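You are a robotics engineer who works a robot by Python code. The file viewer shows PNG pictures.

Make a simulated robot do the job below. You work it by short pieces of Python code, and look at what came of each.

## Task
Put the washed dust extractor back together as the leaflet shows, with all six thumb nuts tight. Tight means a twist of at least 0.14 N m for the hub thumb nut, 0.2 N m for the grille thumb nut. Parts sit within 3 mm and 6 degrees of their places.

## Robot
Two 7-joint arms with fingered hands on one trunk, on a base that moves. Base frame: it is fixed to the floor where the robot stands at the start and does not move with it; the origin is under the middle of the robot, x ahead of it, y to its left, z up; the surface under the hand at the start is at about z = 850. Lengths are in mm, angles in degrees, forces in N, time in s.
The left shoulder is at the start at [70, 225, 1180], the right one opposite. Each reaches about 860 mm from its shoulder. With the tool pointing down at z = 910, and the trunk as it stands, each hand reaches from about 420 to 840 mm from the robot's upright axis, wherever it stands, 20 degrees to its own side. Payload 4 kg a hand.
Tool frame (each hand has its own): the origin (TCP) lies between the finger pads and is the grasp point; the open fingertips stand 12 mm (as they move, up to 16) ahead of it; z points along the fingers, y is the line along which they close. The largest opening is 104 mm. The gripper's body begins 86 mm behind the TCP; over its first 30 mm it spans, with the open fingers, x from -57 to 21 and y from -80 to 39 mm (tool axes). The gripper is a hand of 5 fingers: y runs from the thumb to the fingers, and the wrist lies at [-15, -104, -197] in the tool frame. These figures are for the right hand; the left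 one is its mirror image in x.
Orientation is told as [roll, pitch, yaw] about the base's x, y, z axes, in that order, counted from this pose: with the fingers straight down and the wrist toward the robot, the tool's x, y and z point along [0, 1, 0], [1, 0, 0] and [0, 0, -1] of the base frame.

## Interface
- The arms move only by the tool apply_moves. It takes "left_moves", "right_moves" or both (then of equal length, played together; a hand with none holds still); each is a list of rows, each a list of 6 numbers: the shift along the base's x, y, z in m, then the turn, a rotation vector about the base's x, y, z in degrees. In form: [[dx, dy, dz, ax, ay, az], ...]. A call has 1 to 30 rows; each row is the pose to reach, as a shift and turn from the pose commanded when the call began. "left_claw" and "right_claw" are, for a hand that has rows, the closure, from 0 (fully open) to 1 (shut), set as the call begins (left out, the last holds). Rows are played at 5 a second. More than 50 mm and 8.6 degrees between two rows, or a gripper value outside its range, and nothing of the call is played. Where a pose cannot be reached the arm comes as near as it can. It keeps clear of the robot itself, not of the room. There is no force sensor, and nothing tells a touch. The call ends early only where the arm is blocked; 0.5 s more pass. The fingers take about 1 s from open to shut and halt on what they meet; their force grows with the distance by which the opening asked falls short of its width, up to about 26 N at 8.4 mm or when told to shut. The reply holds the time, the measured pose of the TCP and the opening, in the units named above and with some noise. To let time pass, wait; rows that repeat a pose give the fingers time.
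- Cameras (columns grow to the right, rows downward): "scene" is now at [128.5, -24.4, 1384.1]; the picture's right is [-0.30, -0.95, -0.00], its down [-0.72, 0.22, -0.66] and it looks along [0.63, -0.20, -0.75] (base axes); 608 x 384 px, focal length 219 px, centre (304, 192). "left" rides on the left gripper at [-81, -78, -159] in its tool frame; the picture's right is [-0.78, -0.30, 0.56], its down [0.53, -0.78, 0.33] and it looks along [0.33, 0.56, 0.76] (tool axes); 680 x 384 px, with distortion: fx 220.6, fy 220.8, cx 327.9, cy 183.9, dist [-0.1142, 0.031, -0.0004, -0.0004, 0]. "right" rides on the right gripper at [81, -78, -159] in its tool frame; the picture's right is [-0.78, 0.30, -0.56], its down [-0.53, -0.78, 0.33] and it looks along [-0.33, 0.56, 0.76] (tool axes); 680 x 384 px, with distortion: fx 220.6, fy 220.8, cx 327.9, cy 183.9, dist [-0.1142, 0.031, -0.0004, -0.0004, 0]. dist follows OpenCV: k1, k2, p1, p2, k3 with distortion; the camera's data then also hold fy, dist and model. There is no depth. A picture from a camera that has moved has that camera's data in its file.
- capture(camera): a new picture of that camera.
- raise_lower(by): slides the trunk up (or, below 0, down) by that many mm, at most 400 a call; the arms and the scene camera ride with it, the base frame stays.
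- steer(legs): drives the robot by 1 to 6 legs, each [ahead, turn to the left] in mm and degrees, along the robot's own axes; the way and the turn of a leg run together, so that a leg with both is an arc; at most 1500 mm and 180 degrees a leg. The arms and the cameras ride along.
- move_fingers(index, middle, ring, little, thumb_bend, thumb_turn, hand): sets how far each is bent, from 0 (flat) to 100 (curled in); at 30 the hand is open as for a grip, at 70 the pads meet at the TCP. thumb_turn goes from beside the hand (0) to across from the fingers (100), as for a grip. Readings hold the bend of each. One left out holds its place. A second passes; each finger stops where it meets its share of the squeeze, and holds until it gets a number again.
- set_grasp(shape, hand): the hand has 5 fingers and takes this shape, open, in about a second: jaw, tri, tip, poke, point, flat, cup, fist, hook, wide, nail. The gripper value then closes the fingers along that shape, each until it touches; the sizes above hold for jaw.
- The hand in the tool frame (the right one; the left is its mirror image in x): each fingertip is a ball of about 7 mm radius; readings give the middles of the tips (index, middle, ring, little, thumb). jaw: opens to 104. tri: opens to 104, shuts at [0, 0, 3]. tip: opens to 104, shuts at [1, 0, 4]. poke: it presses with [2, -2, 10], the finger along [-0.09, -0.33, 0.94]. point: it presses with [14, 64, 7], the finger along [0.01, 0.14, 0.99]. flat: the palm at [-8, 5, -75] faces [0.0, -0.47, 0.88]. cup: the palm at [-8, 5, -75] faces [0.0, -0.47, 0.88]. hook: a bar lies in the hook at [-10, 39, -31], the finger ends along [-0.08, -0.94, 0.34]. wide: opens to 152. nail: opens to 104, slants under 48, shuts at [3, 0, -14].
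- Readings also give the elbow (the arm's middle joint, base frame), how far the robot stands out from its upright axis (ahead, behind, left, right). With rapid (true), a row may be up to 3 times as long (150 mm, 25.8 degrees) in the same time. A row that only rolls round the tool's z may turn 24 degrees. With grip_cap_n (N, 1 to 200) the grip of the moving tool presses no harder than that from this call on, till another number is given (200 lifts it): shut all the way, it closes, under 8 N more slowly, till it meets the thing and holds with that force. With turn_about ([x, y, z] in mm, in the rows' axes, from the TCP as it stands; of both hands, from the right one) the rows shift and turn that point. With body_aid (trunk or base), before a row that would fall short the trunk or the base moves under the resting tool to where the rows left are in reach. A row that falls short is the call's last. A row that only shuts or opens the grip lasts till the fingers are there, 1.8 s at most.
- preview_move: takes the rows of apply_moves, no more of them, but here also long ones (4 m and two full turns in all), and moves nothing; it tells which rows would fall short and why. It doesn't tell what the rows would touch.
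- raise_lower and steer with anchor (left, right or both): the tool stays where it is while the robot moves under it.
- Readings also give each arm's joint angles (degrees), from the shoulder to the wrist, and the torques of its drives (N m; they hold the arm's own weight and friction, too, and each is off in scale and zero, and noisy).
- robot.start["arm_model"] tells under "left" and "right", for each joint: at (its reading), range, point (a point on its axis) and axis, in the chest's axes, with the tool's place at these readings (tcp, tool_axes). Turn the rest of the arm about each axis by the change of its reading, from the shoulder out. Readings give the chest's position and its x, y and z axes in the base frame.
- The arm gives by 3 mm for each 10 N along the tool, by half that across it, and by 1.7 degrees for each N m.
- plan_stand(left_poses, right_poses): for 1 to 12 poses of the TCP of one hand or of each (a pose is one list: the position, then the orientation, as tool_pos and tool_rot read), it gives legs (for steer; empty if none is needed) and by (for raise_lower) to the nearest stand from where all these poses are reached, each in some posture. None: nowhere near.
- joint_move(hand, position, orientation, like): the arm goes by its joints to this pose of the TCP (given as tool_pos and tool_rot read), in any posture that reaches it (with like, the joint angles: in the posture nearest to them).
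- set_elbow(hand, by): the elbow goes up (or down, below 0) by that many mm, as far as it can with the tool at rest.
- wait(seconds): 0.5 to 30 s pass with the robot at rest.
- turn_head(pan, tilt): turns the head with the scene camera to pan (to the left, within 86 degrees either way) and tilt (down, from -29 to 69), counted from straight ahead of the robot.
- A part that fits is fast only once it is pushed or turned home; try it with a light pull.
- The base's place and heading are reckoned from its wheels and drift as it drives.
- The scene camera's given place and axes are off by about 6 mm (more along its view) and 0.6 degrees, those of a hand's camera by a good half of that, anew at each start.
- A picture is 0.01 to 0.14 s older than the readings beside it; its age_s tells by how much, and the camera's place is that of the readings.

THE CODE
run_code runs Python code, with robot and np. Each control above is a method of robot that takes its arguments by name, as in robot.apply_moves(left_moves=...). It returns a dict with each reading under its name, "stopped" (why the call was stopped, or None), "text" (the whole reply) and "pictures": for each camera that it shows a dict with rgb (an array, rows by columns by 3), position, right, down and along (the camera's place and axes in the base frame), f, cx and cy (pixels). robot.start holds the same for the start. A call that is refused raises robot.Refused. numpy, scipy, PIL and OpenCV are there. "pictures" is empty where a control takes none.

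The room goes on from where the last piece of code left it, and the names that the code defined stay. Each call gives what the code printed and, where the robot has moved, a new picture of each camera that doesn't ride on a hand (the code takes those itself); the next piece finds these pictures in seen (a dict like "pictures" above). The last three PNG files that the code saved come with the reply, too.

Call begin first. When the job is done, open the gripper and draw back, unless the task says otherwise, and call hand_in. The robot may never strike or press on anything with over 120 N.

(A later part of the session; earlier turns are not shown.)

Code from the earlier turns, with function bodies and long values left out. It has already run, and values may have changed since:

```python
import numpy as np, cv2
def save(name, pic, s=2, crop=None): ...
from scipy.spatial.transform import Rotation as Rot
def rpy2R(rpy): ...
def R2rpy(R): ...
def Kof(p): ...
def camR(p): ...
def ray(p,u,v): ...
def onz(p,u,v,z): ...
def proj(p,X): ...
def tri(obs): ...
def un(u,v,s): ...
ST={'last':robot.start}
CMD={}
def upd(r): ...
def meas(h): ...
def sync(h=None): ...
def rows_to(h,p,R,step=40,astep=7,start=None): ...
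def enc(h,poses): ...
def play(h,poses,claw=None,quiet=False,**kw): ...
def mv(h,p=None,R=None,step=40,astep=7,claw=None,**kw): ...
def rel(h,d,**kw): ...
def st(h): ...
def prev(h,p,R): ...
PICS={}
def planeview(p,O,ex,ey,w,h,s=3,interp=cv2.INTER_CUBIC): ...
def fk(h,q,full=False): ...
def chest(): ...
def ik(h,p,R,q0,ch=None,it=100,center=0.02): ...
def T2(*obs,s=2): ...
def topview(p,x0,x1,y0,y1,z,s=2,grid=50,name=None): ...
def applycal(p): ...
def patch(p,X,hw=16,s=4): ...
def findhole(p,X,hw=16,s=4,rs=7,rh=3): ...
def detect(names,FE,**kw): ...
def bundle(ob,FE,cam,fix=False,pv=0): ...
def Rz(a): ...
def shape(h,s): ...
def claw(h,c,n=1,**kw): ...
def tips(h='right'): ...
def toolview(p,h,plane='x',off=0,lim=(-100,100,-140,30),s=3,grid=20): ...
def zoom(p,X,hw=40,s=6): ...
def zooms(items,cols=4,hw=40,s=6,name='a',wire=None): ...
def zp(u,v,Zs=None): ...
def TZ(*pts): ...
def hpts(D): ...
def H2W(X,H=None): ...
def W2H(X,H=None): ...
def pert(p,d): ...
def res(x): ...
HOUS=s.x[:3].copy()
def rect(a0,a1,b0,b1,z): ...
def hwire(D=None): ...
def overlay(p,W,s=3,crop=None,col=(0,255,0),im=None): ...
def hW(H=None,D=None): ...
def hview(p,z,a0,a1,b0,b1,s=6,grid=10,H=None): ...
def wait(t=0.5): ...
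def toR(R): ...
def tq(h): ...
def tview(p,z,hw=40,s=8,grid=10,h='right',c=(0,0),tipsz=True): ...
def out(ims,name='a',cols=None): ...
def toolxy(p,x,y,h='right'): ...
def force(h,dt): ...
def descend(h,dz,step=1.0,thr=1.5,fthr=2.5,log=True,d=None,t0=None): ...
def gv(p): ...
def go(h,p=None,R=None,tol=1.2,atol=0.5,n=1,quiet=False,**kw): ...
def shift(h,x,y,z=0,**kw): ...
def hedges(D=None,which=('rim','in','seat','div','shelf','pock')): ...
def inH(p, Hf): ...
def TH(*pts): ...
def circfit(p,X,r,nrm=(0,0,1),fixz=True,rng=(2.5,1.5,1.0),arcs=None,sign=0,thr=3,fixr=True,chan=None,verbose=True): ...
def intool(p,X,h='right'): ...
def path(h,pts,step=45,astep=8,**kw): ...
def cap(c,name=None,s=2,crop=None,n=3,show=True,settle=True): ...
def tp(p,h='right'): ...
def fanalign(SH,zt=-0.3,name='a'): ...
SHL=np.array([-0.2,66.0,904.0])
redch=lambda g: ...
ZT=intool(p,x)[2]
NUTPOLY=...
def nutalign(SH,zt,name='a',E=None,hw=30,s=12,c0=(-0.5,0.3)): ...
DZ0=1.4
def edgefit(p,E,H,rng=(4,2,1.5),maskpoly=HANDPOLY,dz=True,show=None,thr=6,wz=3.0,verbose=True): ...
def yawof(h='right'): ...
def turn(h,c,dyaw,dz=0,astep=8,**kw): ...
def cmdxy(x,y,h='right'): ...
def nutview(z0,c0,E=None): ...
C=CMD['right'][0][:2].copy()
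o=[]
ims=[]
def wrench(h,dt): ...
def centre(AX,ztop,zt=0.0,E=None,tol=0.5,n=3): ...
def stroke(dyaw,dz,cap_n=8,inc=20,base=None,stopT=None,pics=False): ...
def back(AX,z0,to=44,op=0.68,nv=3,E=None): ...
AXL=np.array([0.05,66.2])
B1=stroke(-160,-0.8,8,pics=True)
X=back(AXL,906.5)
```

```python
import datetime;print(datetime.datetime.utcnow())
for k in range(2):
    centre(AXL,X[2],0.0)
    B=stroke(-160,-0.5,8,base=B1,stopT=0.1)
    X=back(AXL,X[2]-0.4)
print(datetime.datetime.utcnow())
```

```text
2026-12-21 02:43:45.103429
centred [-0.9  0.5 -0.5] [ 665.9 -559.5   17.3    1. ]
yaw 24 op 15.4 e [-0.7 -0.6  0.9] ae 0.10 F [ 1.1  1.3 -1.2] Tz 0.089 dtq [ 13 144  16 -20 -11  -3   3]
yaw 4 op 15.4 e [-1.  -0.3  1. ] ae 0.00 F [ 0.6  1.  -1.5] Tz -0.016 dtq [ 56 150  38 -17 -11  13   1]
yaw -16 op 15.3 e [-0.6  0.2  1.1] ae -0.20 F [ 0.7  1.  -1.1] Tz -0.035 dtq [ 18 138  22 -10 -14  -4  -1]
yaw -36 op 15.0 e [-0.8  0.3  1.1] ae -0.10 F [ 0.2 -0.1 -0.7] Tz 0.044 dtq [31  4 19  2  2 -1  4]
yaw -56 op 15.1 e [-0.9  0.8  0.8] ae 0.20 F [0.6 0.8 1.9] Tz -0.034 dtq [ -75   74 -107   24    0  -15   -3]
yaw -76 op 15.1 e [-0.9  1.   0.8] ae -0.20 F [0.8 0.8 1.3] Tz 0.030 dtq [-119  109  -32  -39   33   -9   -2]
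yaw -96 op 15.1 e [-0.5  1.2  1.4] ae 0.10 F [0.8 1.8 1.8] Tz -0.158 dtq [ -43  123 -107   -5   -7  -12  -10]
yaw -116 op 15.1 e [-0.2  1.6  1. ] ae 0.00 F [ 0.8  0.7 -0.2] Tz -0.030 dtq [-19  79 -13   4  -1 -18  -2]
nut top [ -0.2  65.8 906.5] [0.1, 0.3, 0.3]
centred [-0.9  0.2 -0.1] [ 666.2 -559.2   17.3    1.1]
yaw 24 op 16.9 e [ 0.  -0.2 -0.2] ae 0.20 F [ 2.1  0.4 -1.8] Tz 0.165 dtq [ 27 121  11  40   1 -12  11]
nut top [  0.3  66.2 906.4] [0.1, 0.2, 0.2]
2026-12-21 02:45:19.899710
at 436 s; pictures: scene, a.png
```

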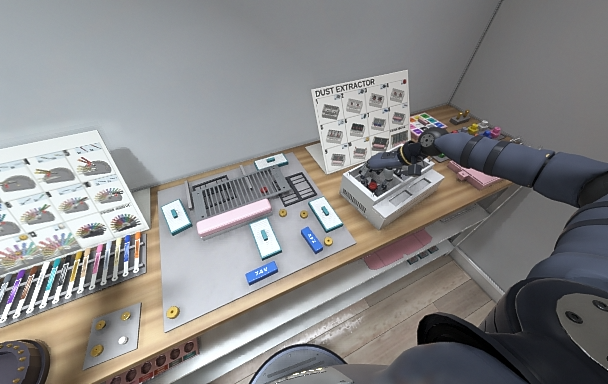

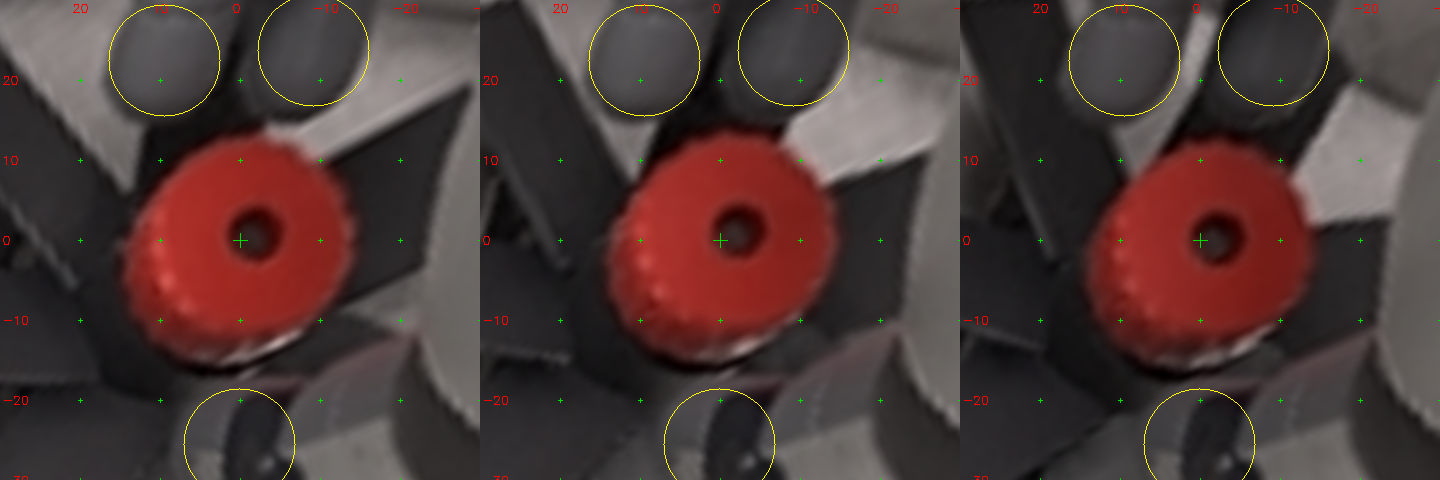

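```python
def stroke2(dyaw,dz,cap_n=8,inc=40,pics=True):
    claw('right',1.0,2,grip_cap_n=cap_n);C=cmdxy(-0.5,-0.9);n=int(round(abs(dyaw)/inc));log={};ims=[]
    for i in range(n):
        r=turn('right',C,dyaw/n,dz/n);y=round(yawof());log[y]=tq('right');pm,Rm=meas('right')
        if pics: p=cap('right',settle=False,n=1);ims.append(tview(p,tp(p)[2],30,5,tipsz=False))
        if r['stopped'] or np.linalg.norm(pm-CMD['right'][0])>4: print('ABORT',pm-CMD['right'][0]);break
    return log,ims
def tzs(log,base):
    o=[]
    for y in log:
        if y in base:
            q=QY[y];P,Rq,pts,axs=fk('right',q,True);J=np.r_[np.cross(axs,(P-pts)/1000).T,axs.T]
            Wt=1/np.array([.3,.3,.15,.2,.06,.06,.02]);A=np.r_[J.T*Wt[:,None],np.c_[np.zeros((2,3)),np.eye(3)[:2]/0.08]]
            o.append(-np.linalg.lstsq(A,np.r_[(log[y]-base[y])*Wt,0,0],rcond=None)[0][5])
    return o
LOGS=[];rows=[]
for k in range(4):
    centre(AXL,X[2],0.0,tol=0.7)
    B,ims=stroke2(-160,-0.45,8);LOGS.append(B);rows+=ims
    print('j7',[round(B[y][6]-B1[y][6],2) for y in B if y in B1])
    X=back(AXL,X[2]-0.4)
out(rows,'b',8)
```

```text
centred [-1.3  1.1 -0.1] [ 665.9 -559.1   17.4    1.3]
j7 [np.float64(-0.01), np.float64(-0.04), np.float64(0.0), np.float64(0.02)]
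nut top [  0.2  66.3 905.9] [0.2, 0.2, 0.2]
centred [-1.1  0.8 -0.5] [ 665.  -559.3   17.4    1.4]
j7 [np.float64(0.01), np.float64(0.01), np.float64(0.0), np.float64(0.03)]
nut top [  0.1  66.3 905.7] [0.1, 0.3, 0.3]
centred [-1.1  0.2 -0. ] [ 665.1 -560.1   17.3    1.5]
j7 [np.float64(0.02), np.float64(-0.04), np.float64(-0.06), np.float64(0.04)]
nut top [  0.2  66.2 905.3] [0.2, 0.3, 0.3]
centred [-1.7  0.1  0.8] [ 666.  -558.8   17.3    1. ]
j7 [np.float64(-0.02), np.float64(-0.09), np.float64(-0.11), np.float64(-0.04)]
nut top [  0.   66.5 905. ] [0.1, 0.2, 0.1]
at 506 s; pictures: scene, a.png
```

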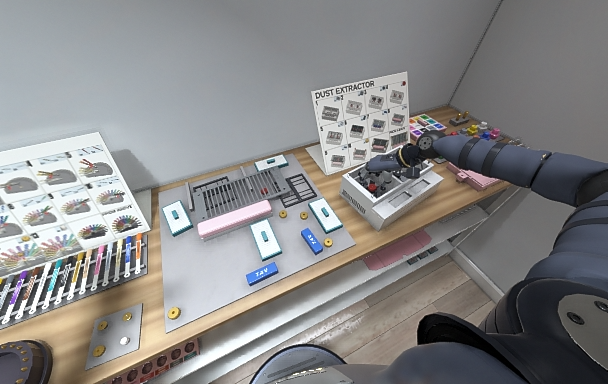

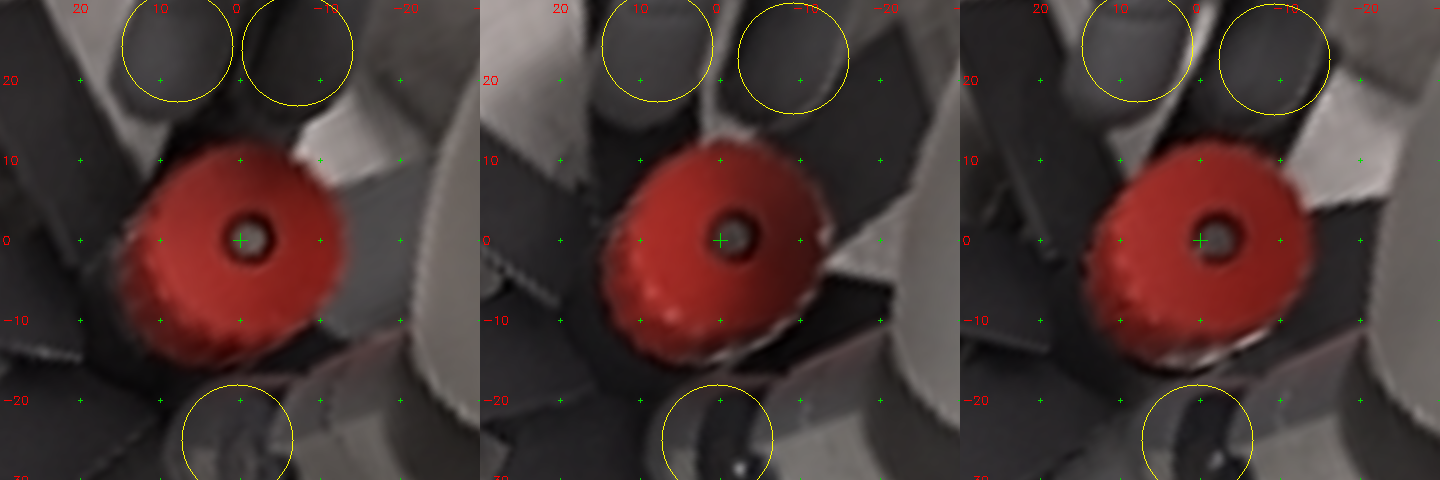

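```python
rows=[]
for k in range(4):
    centre(AXL,X[2],0.0,tol=0.7)
    B,ims=stroke2(-160,-0.35,8);LOGS.append(B);rows+=ims
    print('j7',[float(round(B[y][6]-B1[y][6],2)) for y in B if y in B1])
    X=back(AXL,X[2]-0.35)
out(rows,'b',4)
```

```text
centred [-0.8 -0.1 -0.5] [ 666.1 -559.3   17.5    1.1]
j7 [-0.03, 0.06, -0.04, -0.01]
nut top [  0.4  66.1 904.8] [0.2, 0.2, 0.3]
centred [-1.4  0.8  0.2] [ 665.7 -558.1   17.4    1.1]
j7 [-0.02, -0.05, -0.01, 0.0]
nut top [  0.1  66.2 904.5] [0.1, 0.2, 0.2]
centred [-1.4  0.4  0.7] [ 665.7 -558.2   17.4    1.1]
ABORT [ 0.9 -2.9  3.4]
j7 [-0.06, -0.11, -0.12, -0.27]
nut top [  0.3  66.  904.6] [0.2, 0.3, 0.3]
centred [-1.4  0.2  0.1] [ 666.1 -560.    17.4    1. ]
j7 [0.09, 0.12, -0.07, -0.09]
nut top [ -0.4  66.9 904.6] [0.2, 0.3, 0.1]
at 572 s; pictures: scene, a.png, b.png
```

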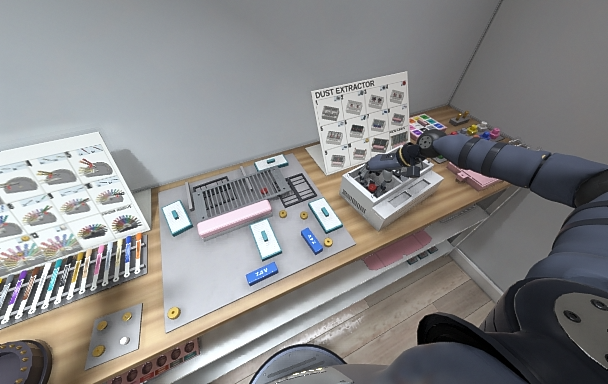

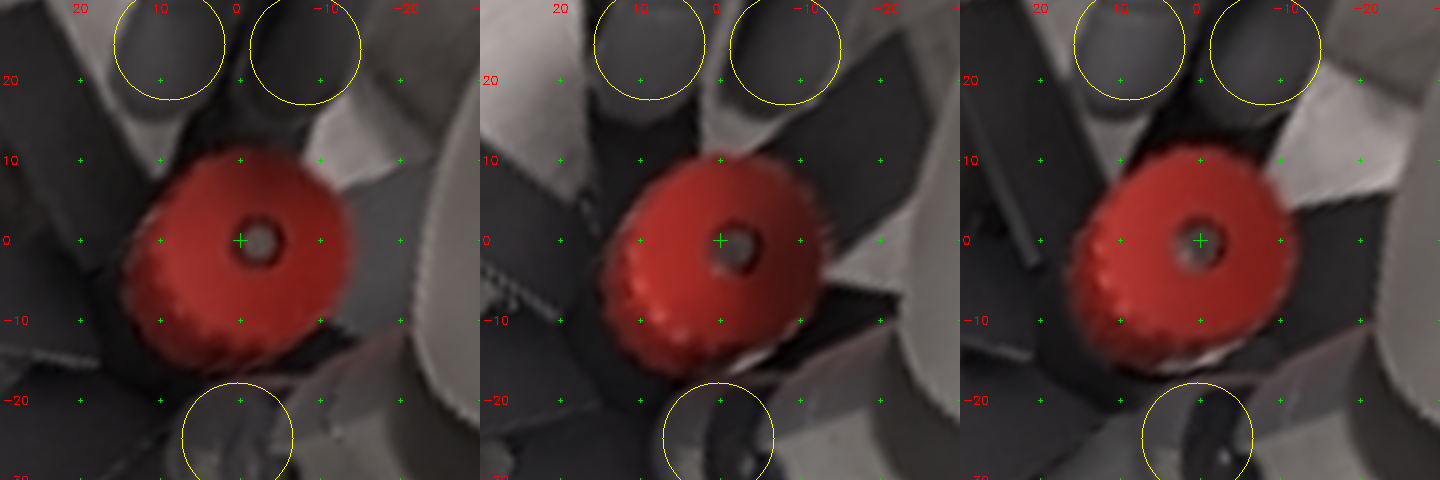

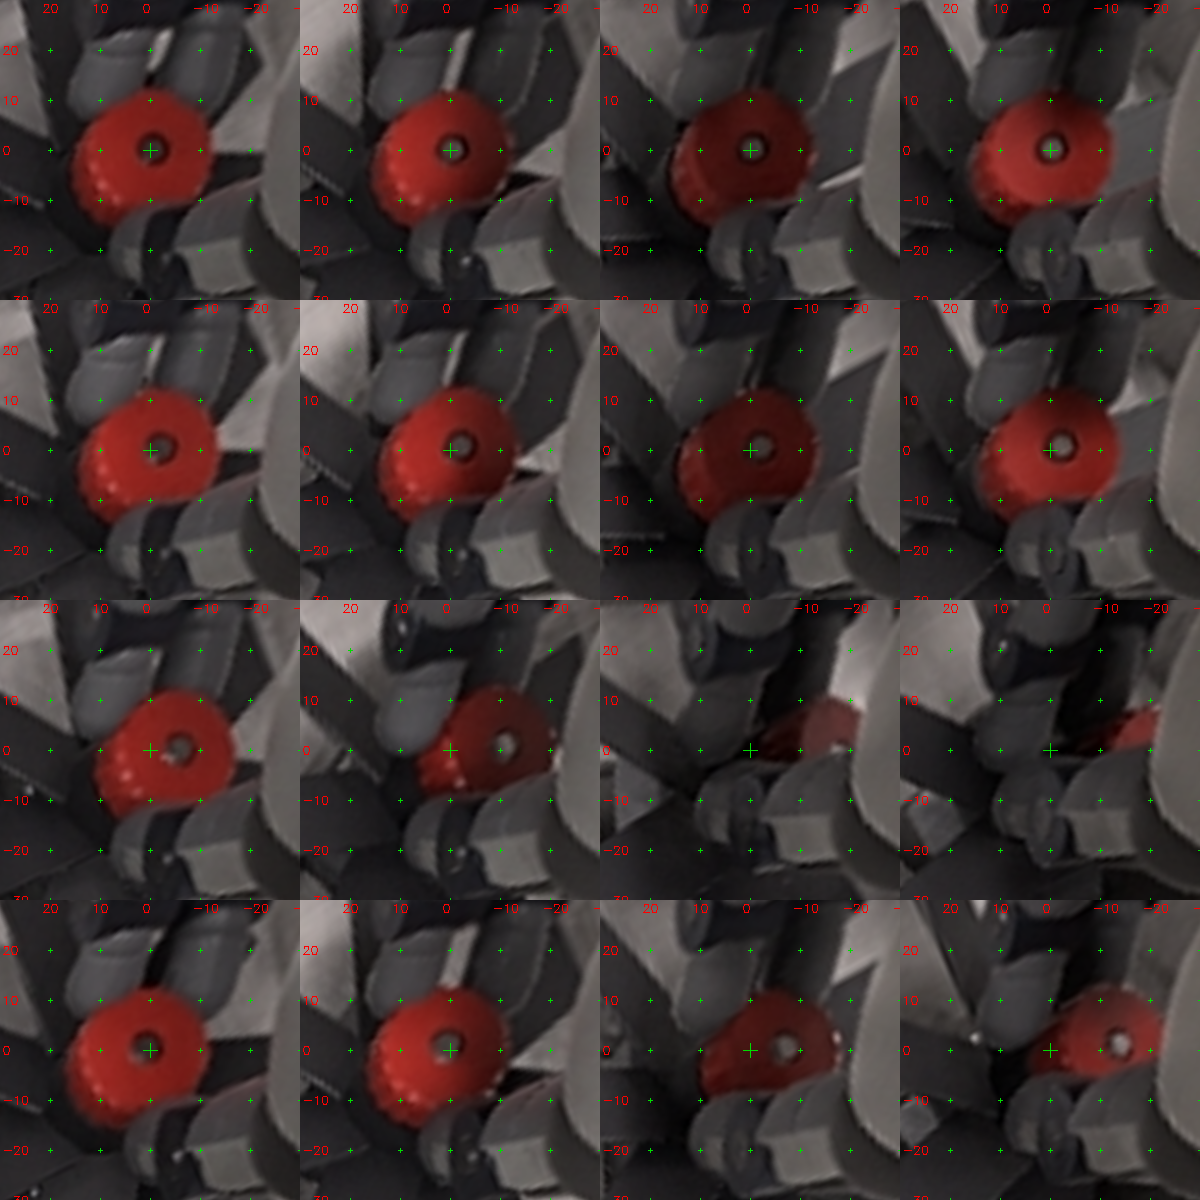

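```python
def Tz(q,dt):
    P,Rq,pts,axs=fk('right',q,True);J=np.r_[np.cross(axs,(P-pts)/1000).T,axs.T]
    Wt=1/np.array([.3,.4,.2,.2,.07,.07,.025]);A=np.r_[J.T*Wt[:,None],np.c_[np.zeros((2,3)),np.eye(3)[:2]/0.06]]
    return -np.linalg.lstsq(A,np.r_[np.array(dt)*Wt,0,0],rcond=None)[0]
def baseline(n=7,inc=5):
    C=cmdxy(-0.5,-0.9);turn('right',C,6);turn('right',C,-6);B=[tq('right')]
    for i in range(n): turn('right',C,-inc);B.append(tq('right'))
    turn('right',C,n*inc+6);turn('right',C,-6)
    B=np.array(B);k=np.arange(len(B));co=np.polyfit(k,B,1);fit=k[:,None]*co[0]+co[1];print('base sd',np.round((B-fit).std(0)*100));return fit
def tighten(base,n=7,inc=5,capn=18,press=0.5,maxoff=3.0,stopT=None):
    claw('right',1.0,3,grip_cap_n=capn);C=cmdxy(-0.5,-0.9);ims=[];x0=None;Ts=[]
    for i in range(n+1):
        r=turn('right',C,-inc,-press if i==1 else 0) if i else ST['last']
        t=tq('right');W=Tz(r['right_joint angles'],t-base[i]);Ts.append(W[5])
        p=cap('right',settle=False,n=2);c=(-1,0.5) if x0 is None else xl[:2]
        xl=intool(p,circfit(p,[*toolxy(p,*c),tp(p)[2]],3.2,rng=(2.5,1.5,1),sign=1,verbose=False,chan=lambda g:g[...,0]-g[...,2]))
        if x0 is None: x0=xl
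        print('yaw %d op %.1f'%(yawof(),r['right_opening']),'nut',xl[:2],'F',W[:3],'Tz %.3f'%W[5],'dtq',np.round((t-base[i])*100).astype(int),'e',meas('right')[0]-CMD['right'][0])
        ims.append(tview(p,tp(p)[2],28,8,tipsz=False))
        if np.hypot(*(xl-x0)[:2])>maxoff or r['stopped']: print('nut drifts');break
        if stopT and len(Ts)>2 and np.mean(Ts[-2:])>stopT: print('torque reached');break
    out(ims,'b',4);return Ts
turn('right',cmdxy(-0.5,-0.9),-20)
centre(AXL,904.6,0.5)
BL_=baseline()
centre(AXL,904.6,0.5)
Ts=tighten(BL_,capn=18,stopT=0.3)
claw('right',0.68,2)
```

```text
centred [-1.1 -0.3  1.8] [ 665.5 -560.1   17.5    1.5]
base sd [18. 34.  9.  5.  1.  3.  2.]
centred [-1.5 -0.2  2.2] [ 666.3 -559.9   17.5    1.5]
yaw 23 op 15.3 nut [0.3 2.2] F [ 0.4 -0.5 -0.7] Tz 0.046 dtq [45 -2  3 32  9  4  6] e [ 1.8 -0.5 -1.4]
yaw 18 op 14.9 nut [0.1 2.3] F [ 0.  -0.8 -0.2] Tz 0.072 dtq [-7  7 16 44 10 14  9] e [ 1.6 -0.9 -1. ]
yaw 13 op 15.0 nut [-0.3  2.1] F [ 0.5 -0.5 -0.5] Tz 0.133 dtq [-35  80  13  30  15  11  14] e [ 1.7 -0.4 -1.1]
yaw 8 op 14.9 nut [-0.5  2.3] F [ 0.1  0.4 -0.7] Tz 0.206 dtq [ -8 123  33 -21  -2   5  16] e [ 1.3  0.1 -0.8]
yaw 3 op 14.9 nut [-0.6  2.2] F [-2.6  0.6  0.1] Tz 0.248 dtq [ 64  46  75 -76 -25  22  20] e [ 1.3  0.3 -0.7]
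yaw -1 op 15.2 nut [-3.2  1.6] F [-1.8  1.6  0.9] Tz 0.088 dtq [  25  110    8 -133  -16   -4    5] e [ 1.6  0.4 -0.5]
nut drifts
at 593 s; pictures: scene, b.png
```

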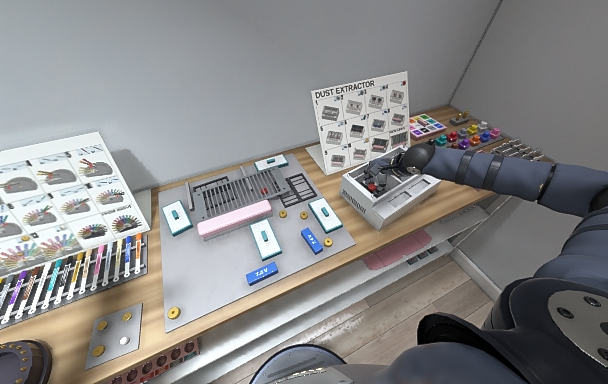

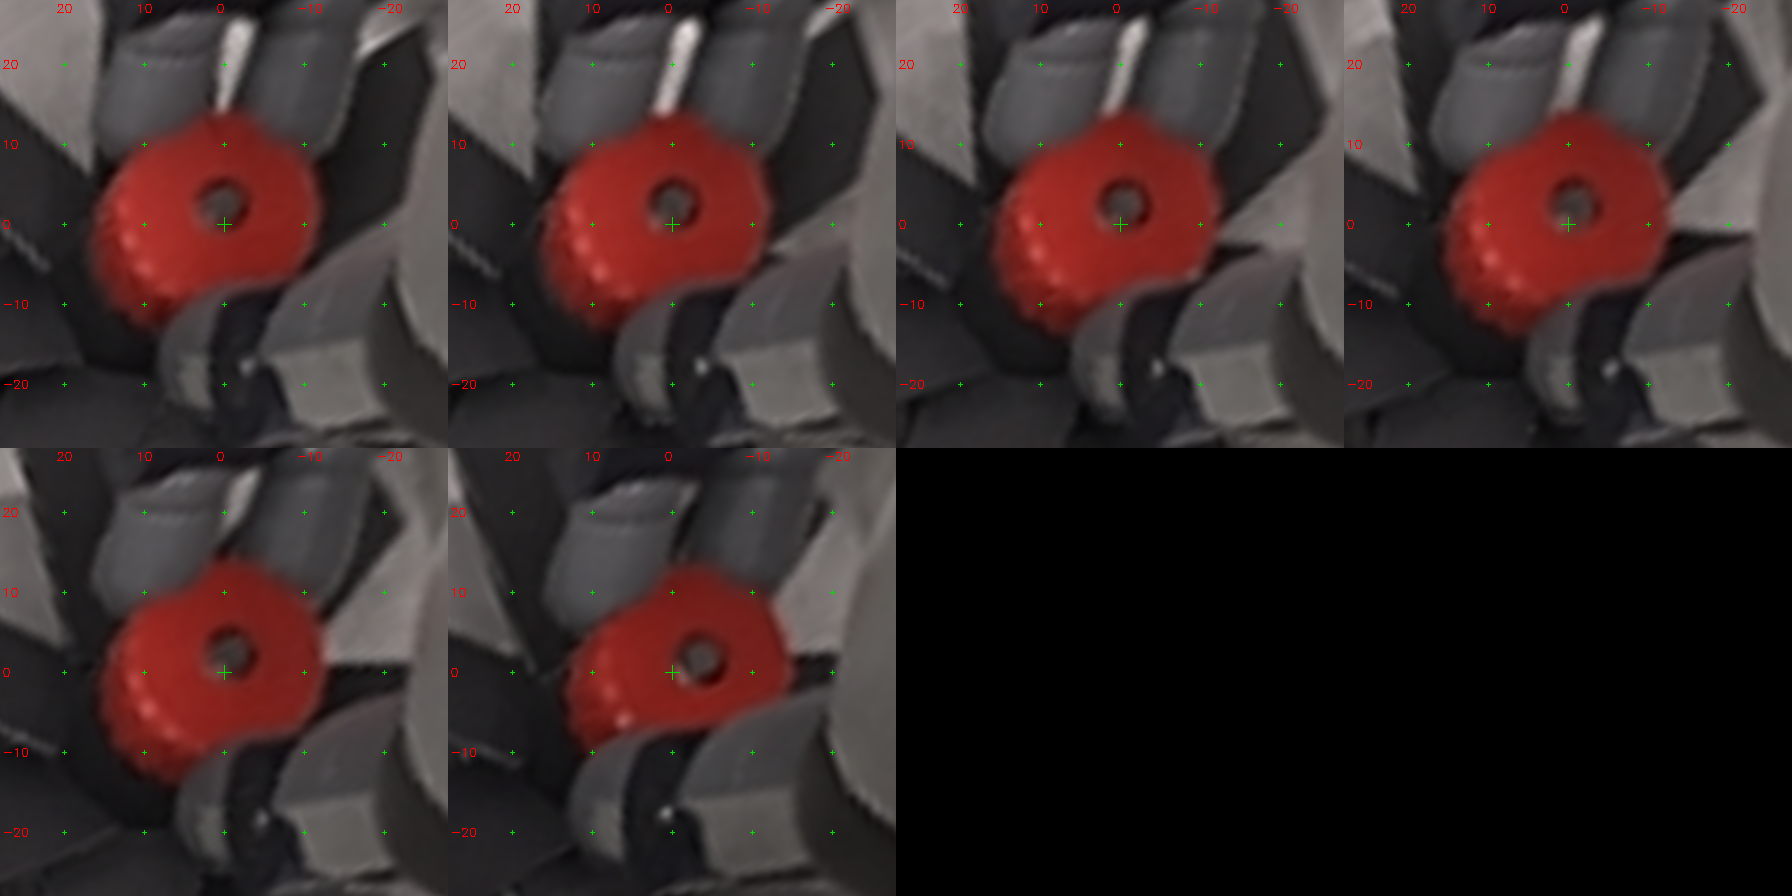

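```python
turn('right',cmdxy(-0.5,-0.9),30);turn('right',cmdxy(-0.5,-0.9),-5)
centre(AXL,904.6,0.0)
Ts=tighten(BL_,capn=26,stopT=0.27,maxoff=2.5)
claw('right',0.68,2)
X=back(AXL,904.6,to=-60)
```

```text
centred [-1.1  0.7  0.3] [ 664.8 -559.5   17.4    1.4]
yaw 23 op 14.6 nut [-1.4  1.2] F [ 1.6  1.3 -2.7] Tz -0.010 dtq [ 75 180  43 -27   4   1  -2] e [-0.3 -0.6 -0.8]
yaw 18 op 14.4 nut [-1.8  1.6] F [ 0.8  2.  -3.5] Tz 0.039 dtq [160 175  96 -77 -11  10   0] e [-0.5 -0.3 -0.1]
yaw 13 op 13.0 nut [-1.3  1.1] F [ 1.2  1.1 -1.9] Tz 0.005 dtq [ 46 186  22 -32   4   3   0] e [ 0.3 -0.7  0.1]
yaw 8 op 13.2 nut [-1.4  1.3] F [-0.9  0.9 -0.4] Tz 0.175 dtq [ 24 118  41 -62 -15  11  12] e [ 0.1 -0.3  0. ]
yaw 3 op 14.1 nut [-4.5  0.6] F [0.4 2.4 0.3] Tz 0.121 dtq [ -47  281  -39 -110  -22  -28    3] e [ 2.4  0.2 -0.3]
nut drifts
nut top [ -0.4  65.9 904.7] [0.2, 0.0, 0.2]
at 608 s; pictures: scene, b.png, a.png
```

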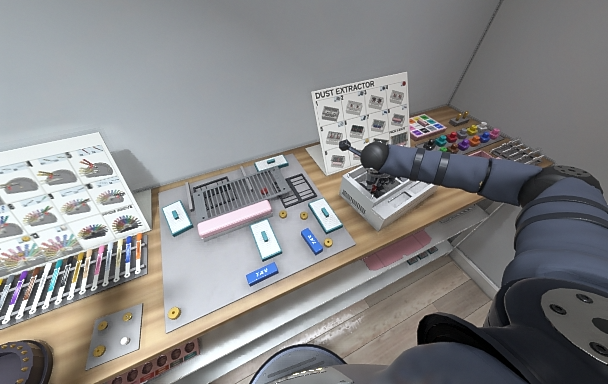

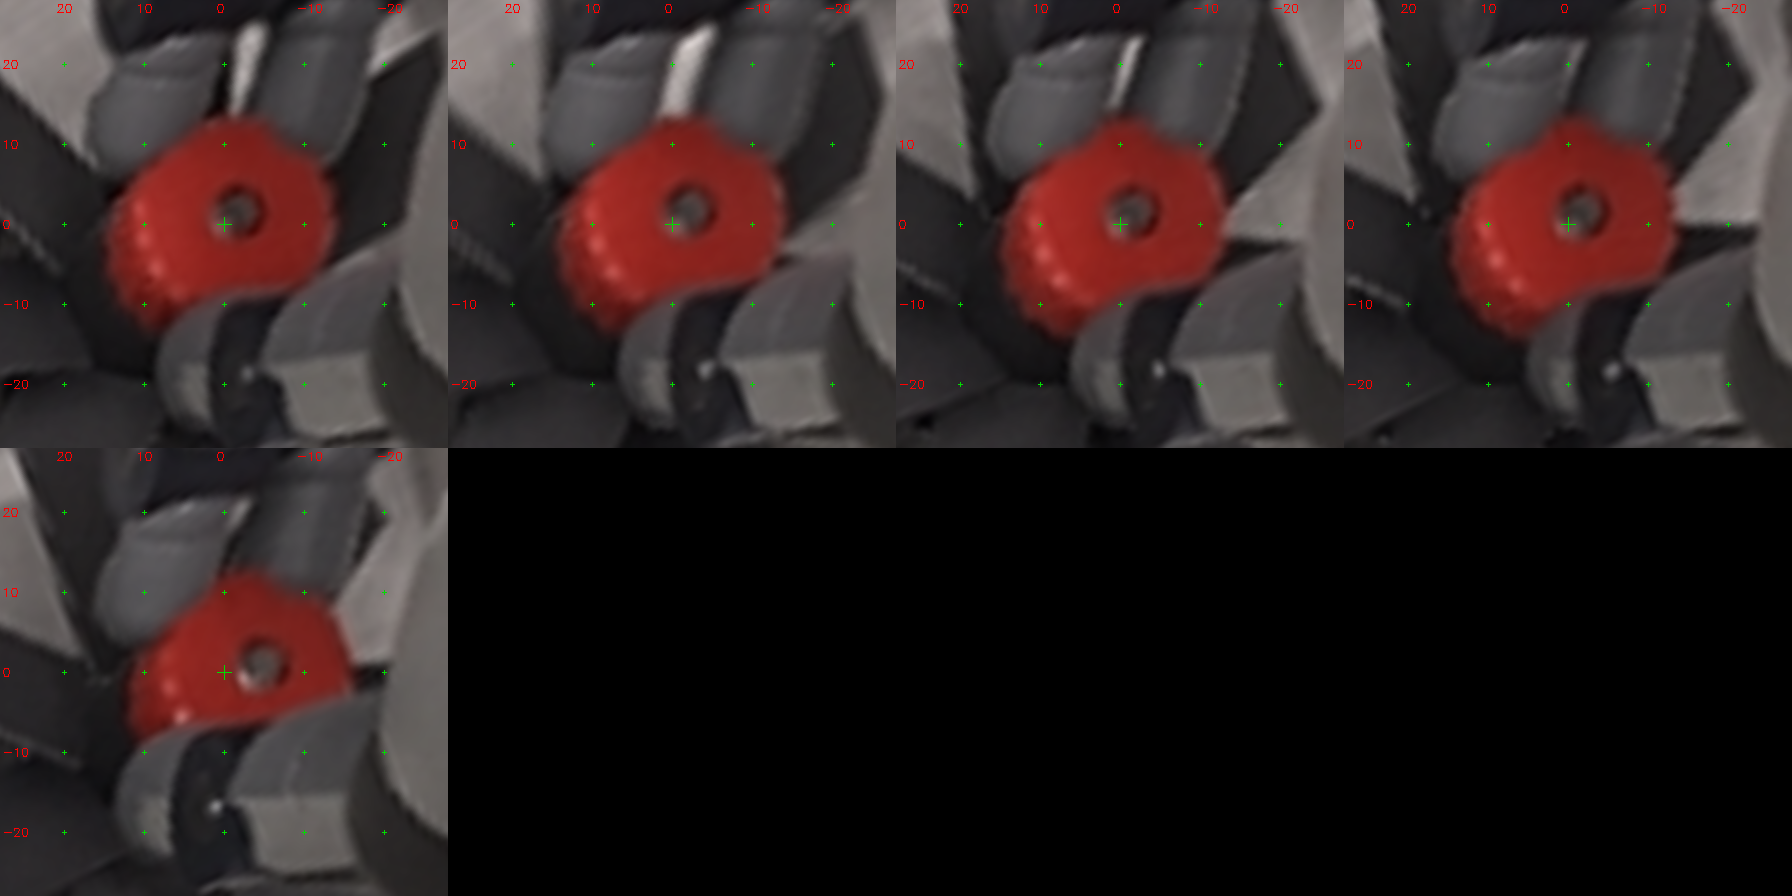

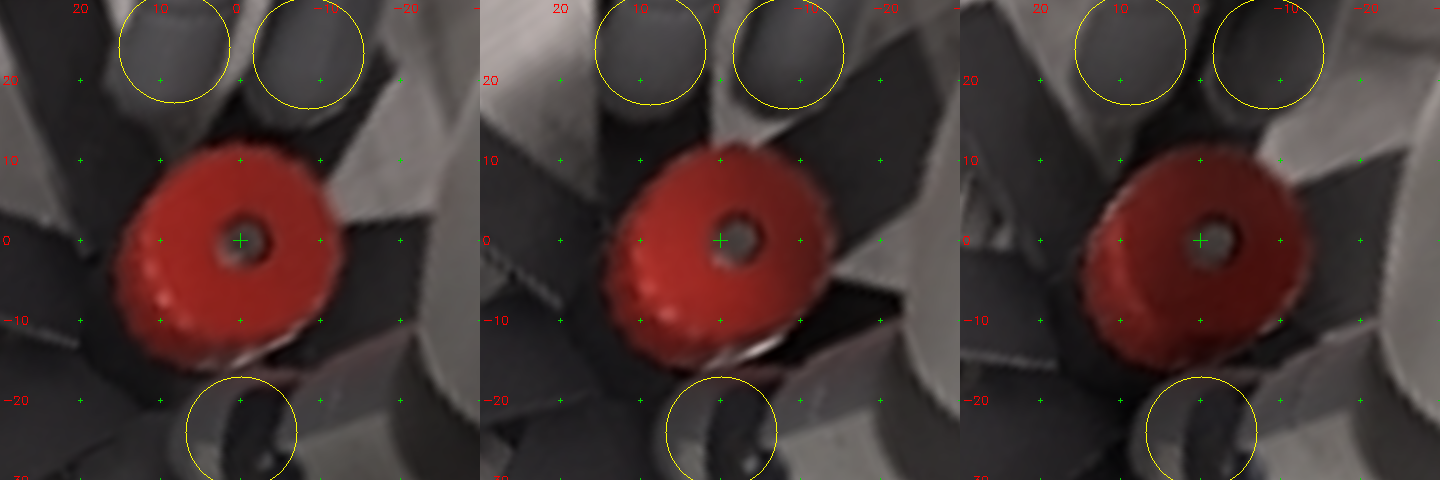

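```python
turn('right',cmdxy(-0.5,-0.9),-10-yawof())
centre(AXL,904.6,1.0)
BL2=baseline(14,2)
centre(AXL,904.6,1.0)
Ts=tighten(BL2,n=14,inc=2,capn=200,press=0,stopT=0.33,maxoff=2.5)
claw('right',0.68,2)
```

```text
centred [-0.8  0.1  1.5] [ 665.4 -560.2   17.5    2. ]
base sd [30. 31.  9. 15.  5.  2.  2.]
centred [-1.1  0.3  0.6] [ 665.2 -559.8   17.6    1.7]
yaw -9 op 13.1 nut [-1.   0.9] F [-0.3  0.  -0.7] Tz -0.022 dtq [117 -22  11 -23   4  10   0] e [ 0.7 -0.1 -0.1]
yaw -11 op 13.1 nut [-1.   0.8] F [-0.6 -0.3  0.1] Tz -0.075 dtq [ 59 -60   3  -9   7  16  -4] e [ 1.1  0.  -0.7]
yaw -13 op 13.0 nut [-1.2  1.2] F [-0.7 -0.4  0.1] Tz 0.019 dtq [ 15 -47  23  -1   0  11   4] e [ 1.   0.1 -0.7]
yaw -15 op 13.1 nut [-1.2  1.5] F [-2.1  0.2  0.7] Tz 0.071 dtq [ 51 -57  32 -55 -18  11   8] e [ 1.5 -0.1 -0.5]
yaw -17 op 12.7 nut [-1.3  1.4] F [-1.8  0.4  0.1] Tz 0.054 dtq [ 74  45  47 -63 -12  20   9] e [ 2.9  0.8 -0.2]
yaw -19 op 13.3 nut [-2.   1.6] F [-1.3  2.   0.4] Tz 0.100 dtq [  29   97   14 -119  -34  -28    5] e [2.5 1.2 0.5]
yaw -21 op 12.8 nut [-2.4  1. ] F [-0.7  1.6 -0.3] Tz 0.195 dtq [  89  113   12 -109  -17  -25   14] e [1.1 1.7 0.6]
yaw -23 op 12.8 nut [-1.8  1.1] F [-0.7  0.7 -0.1] Tz 0.180 dtq [  1  17  29 -41 -21 -18  13] e [0.9 1.3 0.7]
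yaw -25 op 12.9 nut [-1.7  1.1] F [-1.1  0.   0.3] Tz 0.256 dtq [ -8 -35  30 -31 -12  -8  22] e [0.7 1.4 0.7]
yaw -27 op 13.0 nut [-2.8  1.7] F [-1.2  1.4  0.1] Tz 0.161 dtq [  64  117   19 -104  -17  -13   14] e [2.5 1.7 0.2]
yaw -29 op 12.1 nut [-2.3  1.6] F [-3.   1.2  0.3] Tz 0.345 dtq [  84   13   70 -123  -46  -10   31] e [2.6 1.4 0.4]
yaw -31 op 11.9 nut [-1.5  1.6] F [-2.2  0.1  0.4] Tz 0.315 dtq [ 20  -4  64 -63 -19   6  31] e [1.7 0.2 0.2]
yaw -33 op 12.9 nut [-1.1  1.1] F [-0.8 -1.3  0.7] Tz 0.249 dtq [ -5 -21   5  16  21  22  26] e [ 1.7 -0.3  0.1]
yaw -35 op 12.8 nut [-0.2  0.8] F [-0.8 -2.7  0.8] Tz 0.362 dtq [ -21 -173   18   49   44   32   35] e [ 1.3 -0.4 -0.5]
yaw -37 op 12.8 nut [-0.3  0.7] F [-1.3 -2.3  1.4] Tz 0.358 dtq [ -62 -137   20   34   33   32   36] e [ 1.3 -0.3 -0.5]
torque reached
at 635 s; pictures: scene, b.png
```

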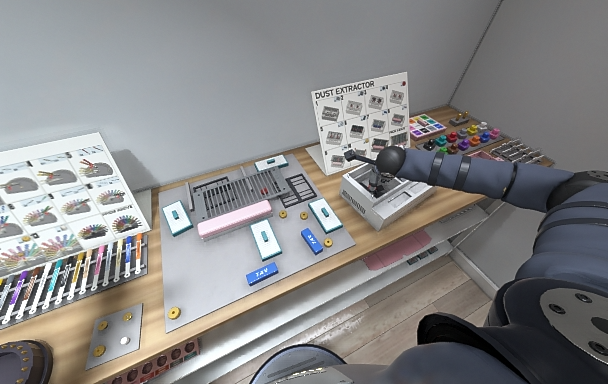

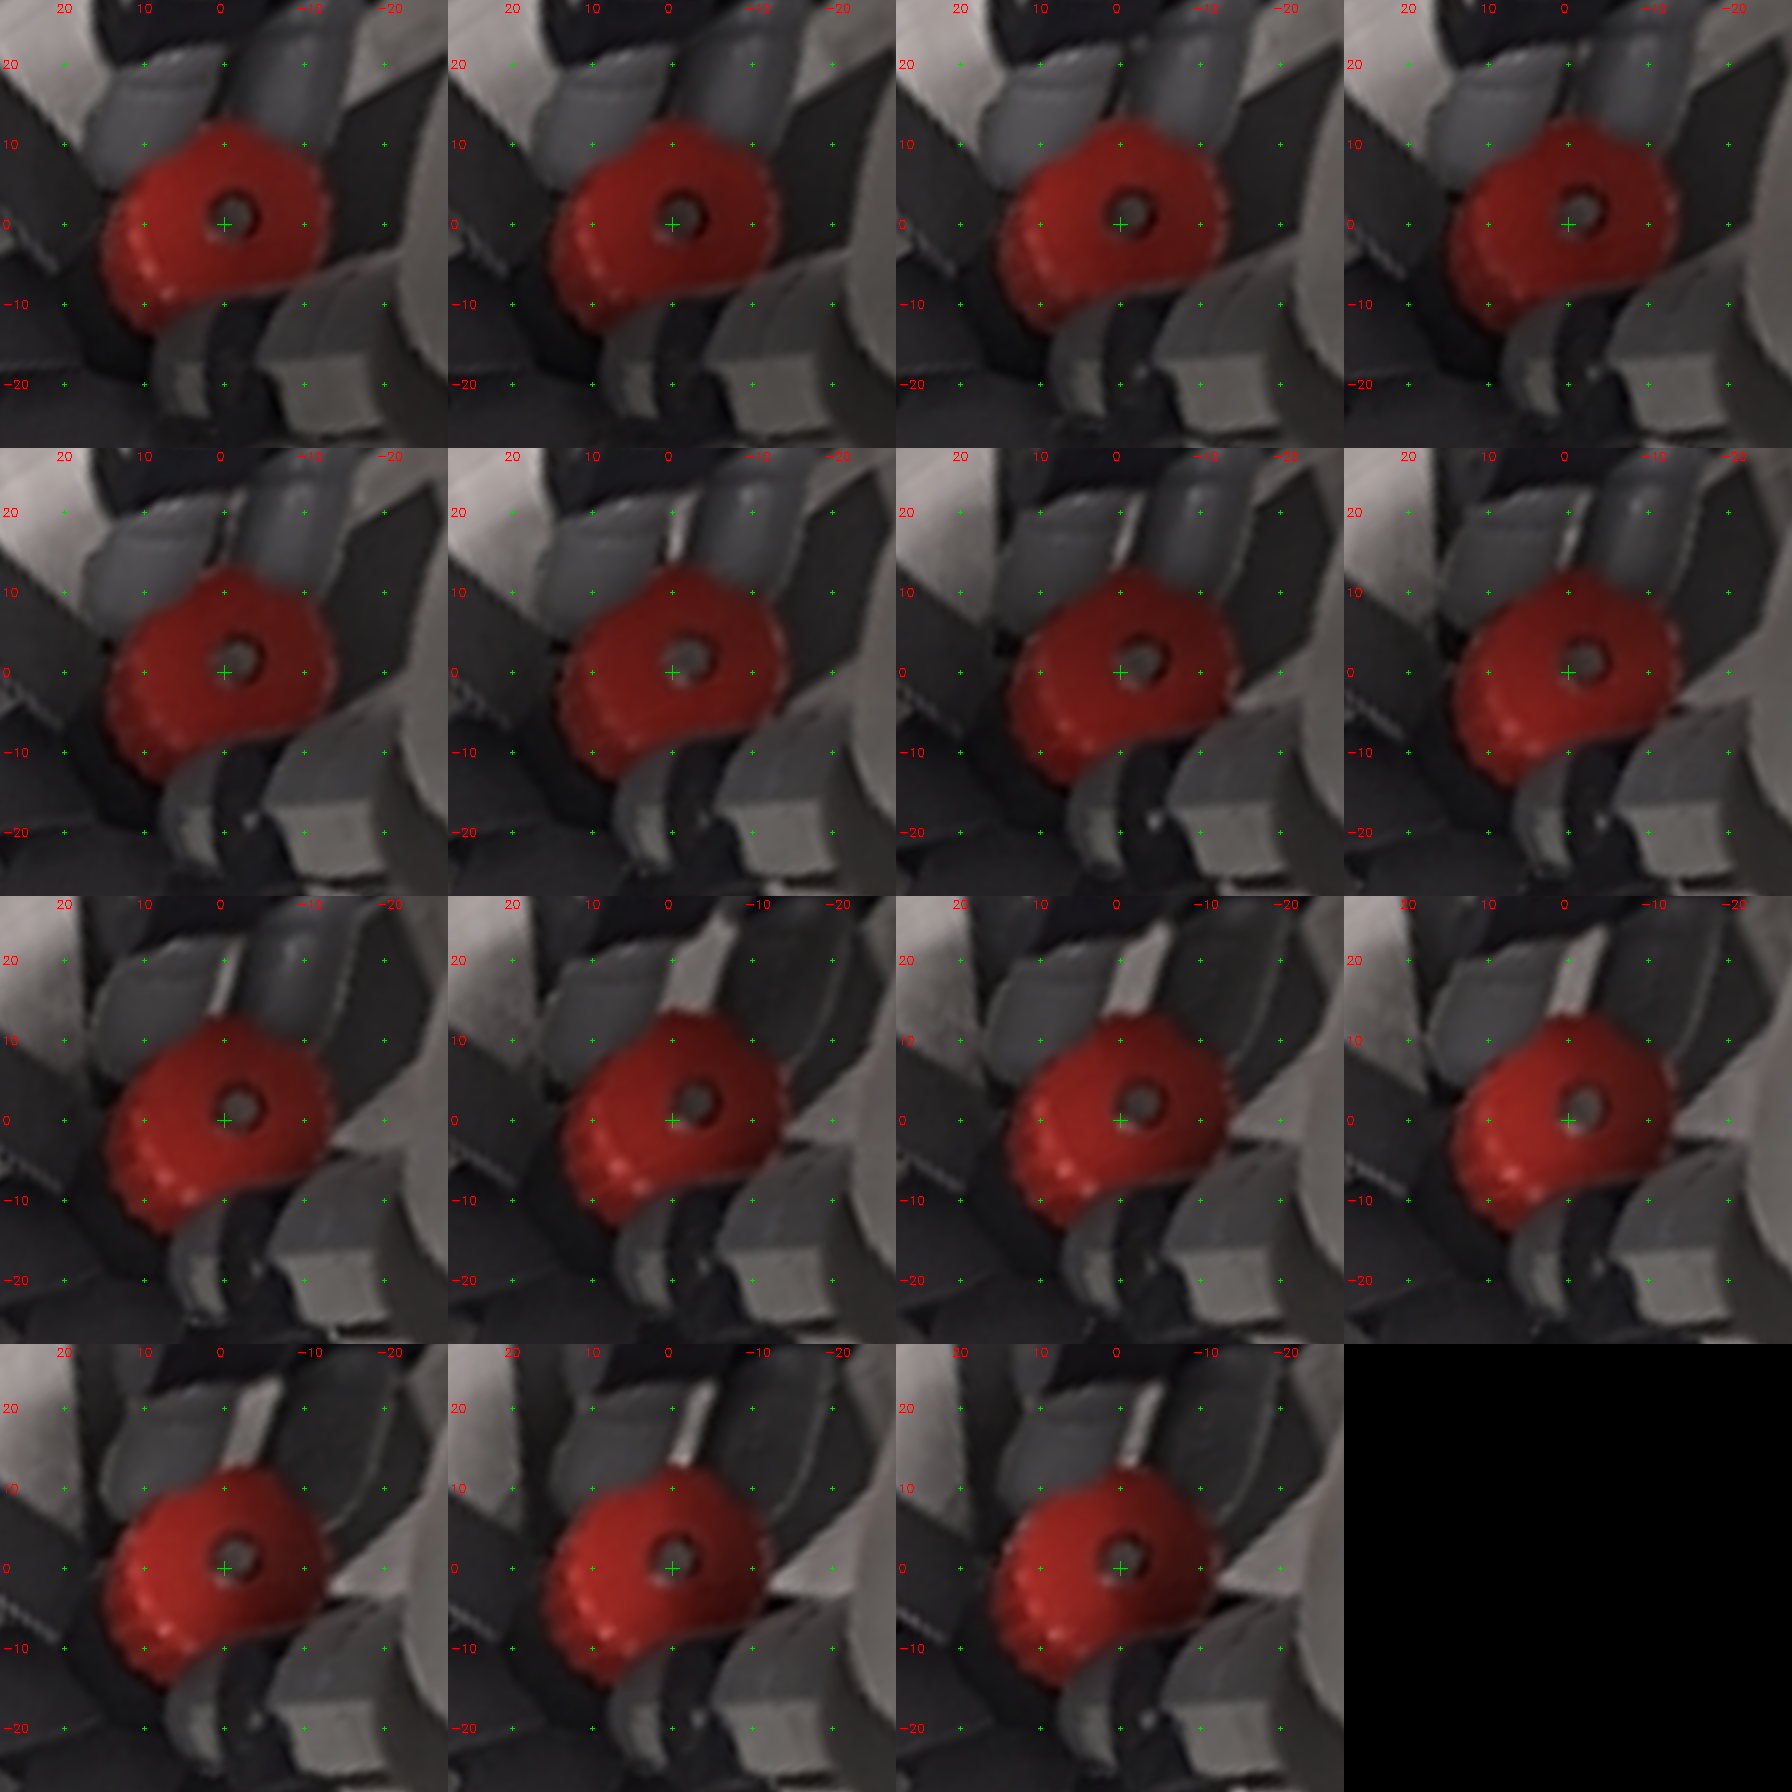

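```python
rel('right',[0,0,110],step=20)
p=cap('right','chkL',show=False);a1=overlay(p,[],3,(130,140,330,340))
for i,(P,a) in enumerate([([800,-290,980],[0,0,0]),([850,-200,980],[0,0,15]),([810,-70,980],[0,0,20]),([760,-10,980],[0,0,30])]):
    mv('right',P,a);cap('right','g%d'%i,show=False)
out([cv2.resize(PICS['g%d'%i]['rgb'][:,:450],None,fx=2,fy=2,interpolation=cv2.INTER_CUBIC) for i in range(4)],'a',2);out(a1,'b')
```

```text
right t 636.9 pos [ 644.7 -495.3 1015.2] rot [  0.2  -0.1 -37.9] err [ 0.3  0.9 -0.6] aerr [ 0.1 -0.2  0.1] open 35.6 q [ 79.  71. -79. 113.  51. -84.  80.]
right t 639.4 pos [ 802.2 -290.9  979.8] rot [ 0.2  0.1 -0.2] err [ 2.2 -0.9 -0.2] aerr [ 0.2  0.1 -0.2] open 35.6 q [ 79.  36. -82.  80.  54. -64.  50.]
right t 641.1 pos [ 853.  -198.7  978.3] rot [ 0.3 -0.2 15. ] err [ 3.   1.3 -1.7] aerr [ 0.3 -0.1  0. ] open 35.6 q [ 80.  19. -79.  58.  62. -57.  27.]
right t 642.8 pos [813.2 -69.2 979.5] rot [-0.1  0.1 19.9] err [ 3.2  0.8 -0.5] aerr [-0.1  0.1 -0.1] open 35.6 q [ 81.   7. -83.  59.  58. -60.  37.]
right t 644.1 pos [762.5  -6.7 978. ] rot [ 0.2  0.2 29.8] err [ 2.5  3.3 -2. ] aerr [ 0.1  0.3 -0.2] open 35.6 q [ 81.   4. -84.  66.  59. -60.  36.]
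at 645 s; pictures: scene, a.png, b.png
```

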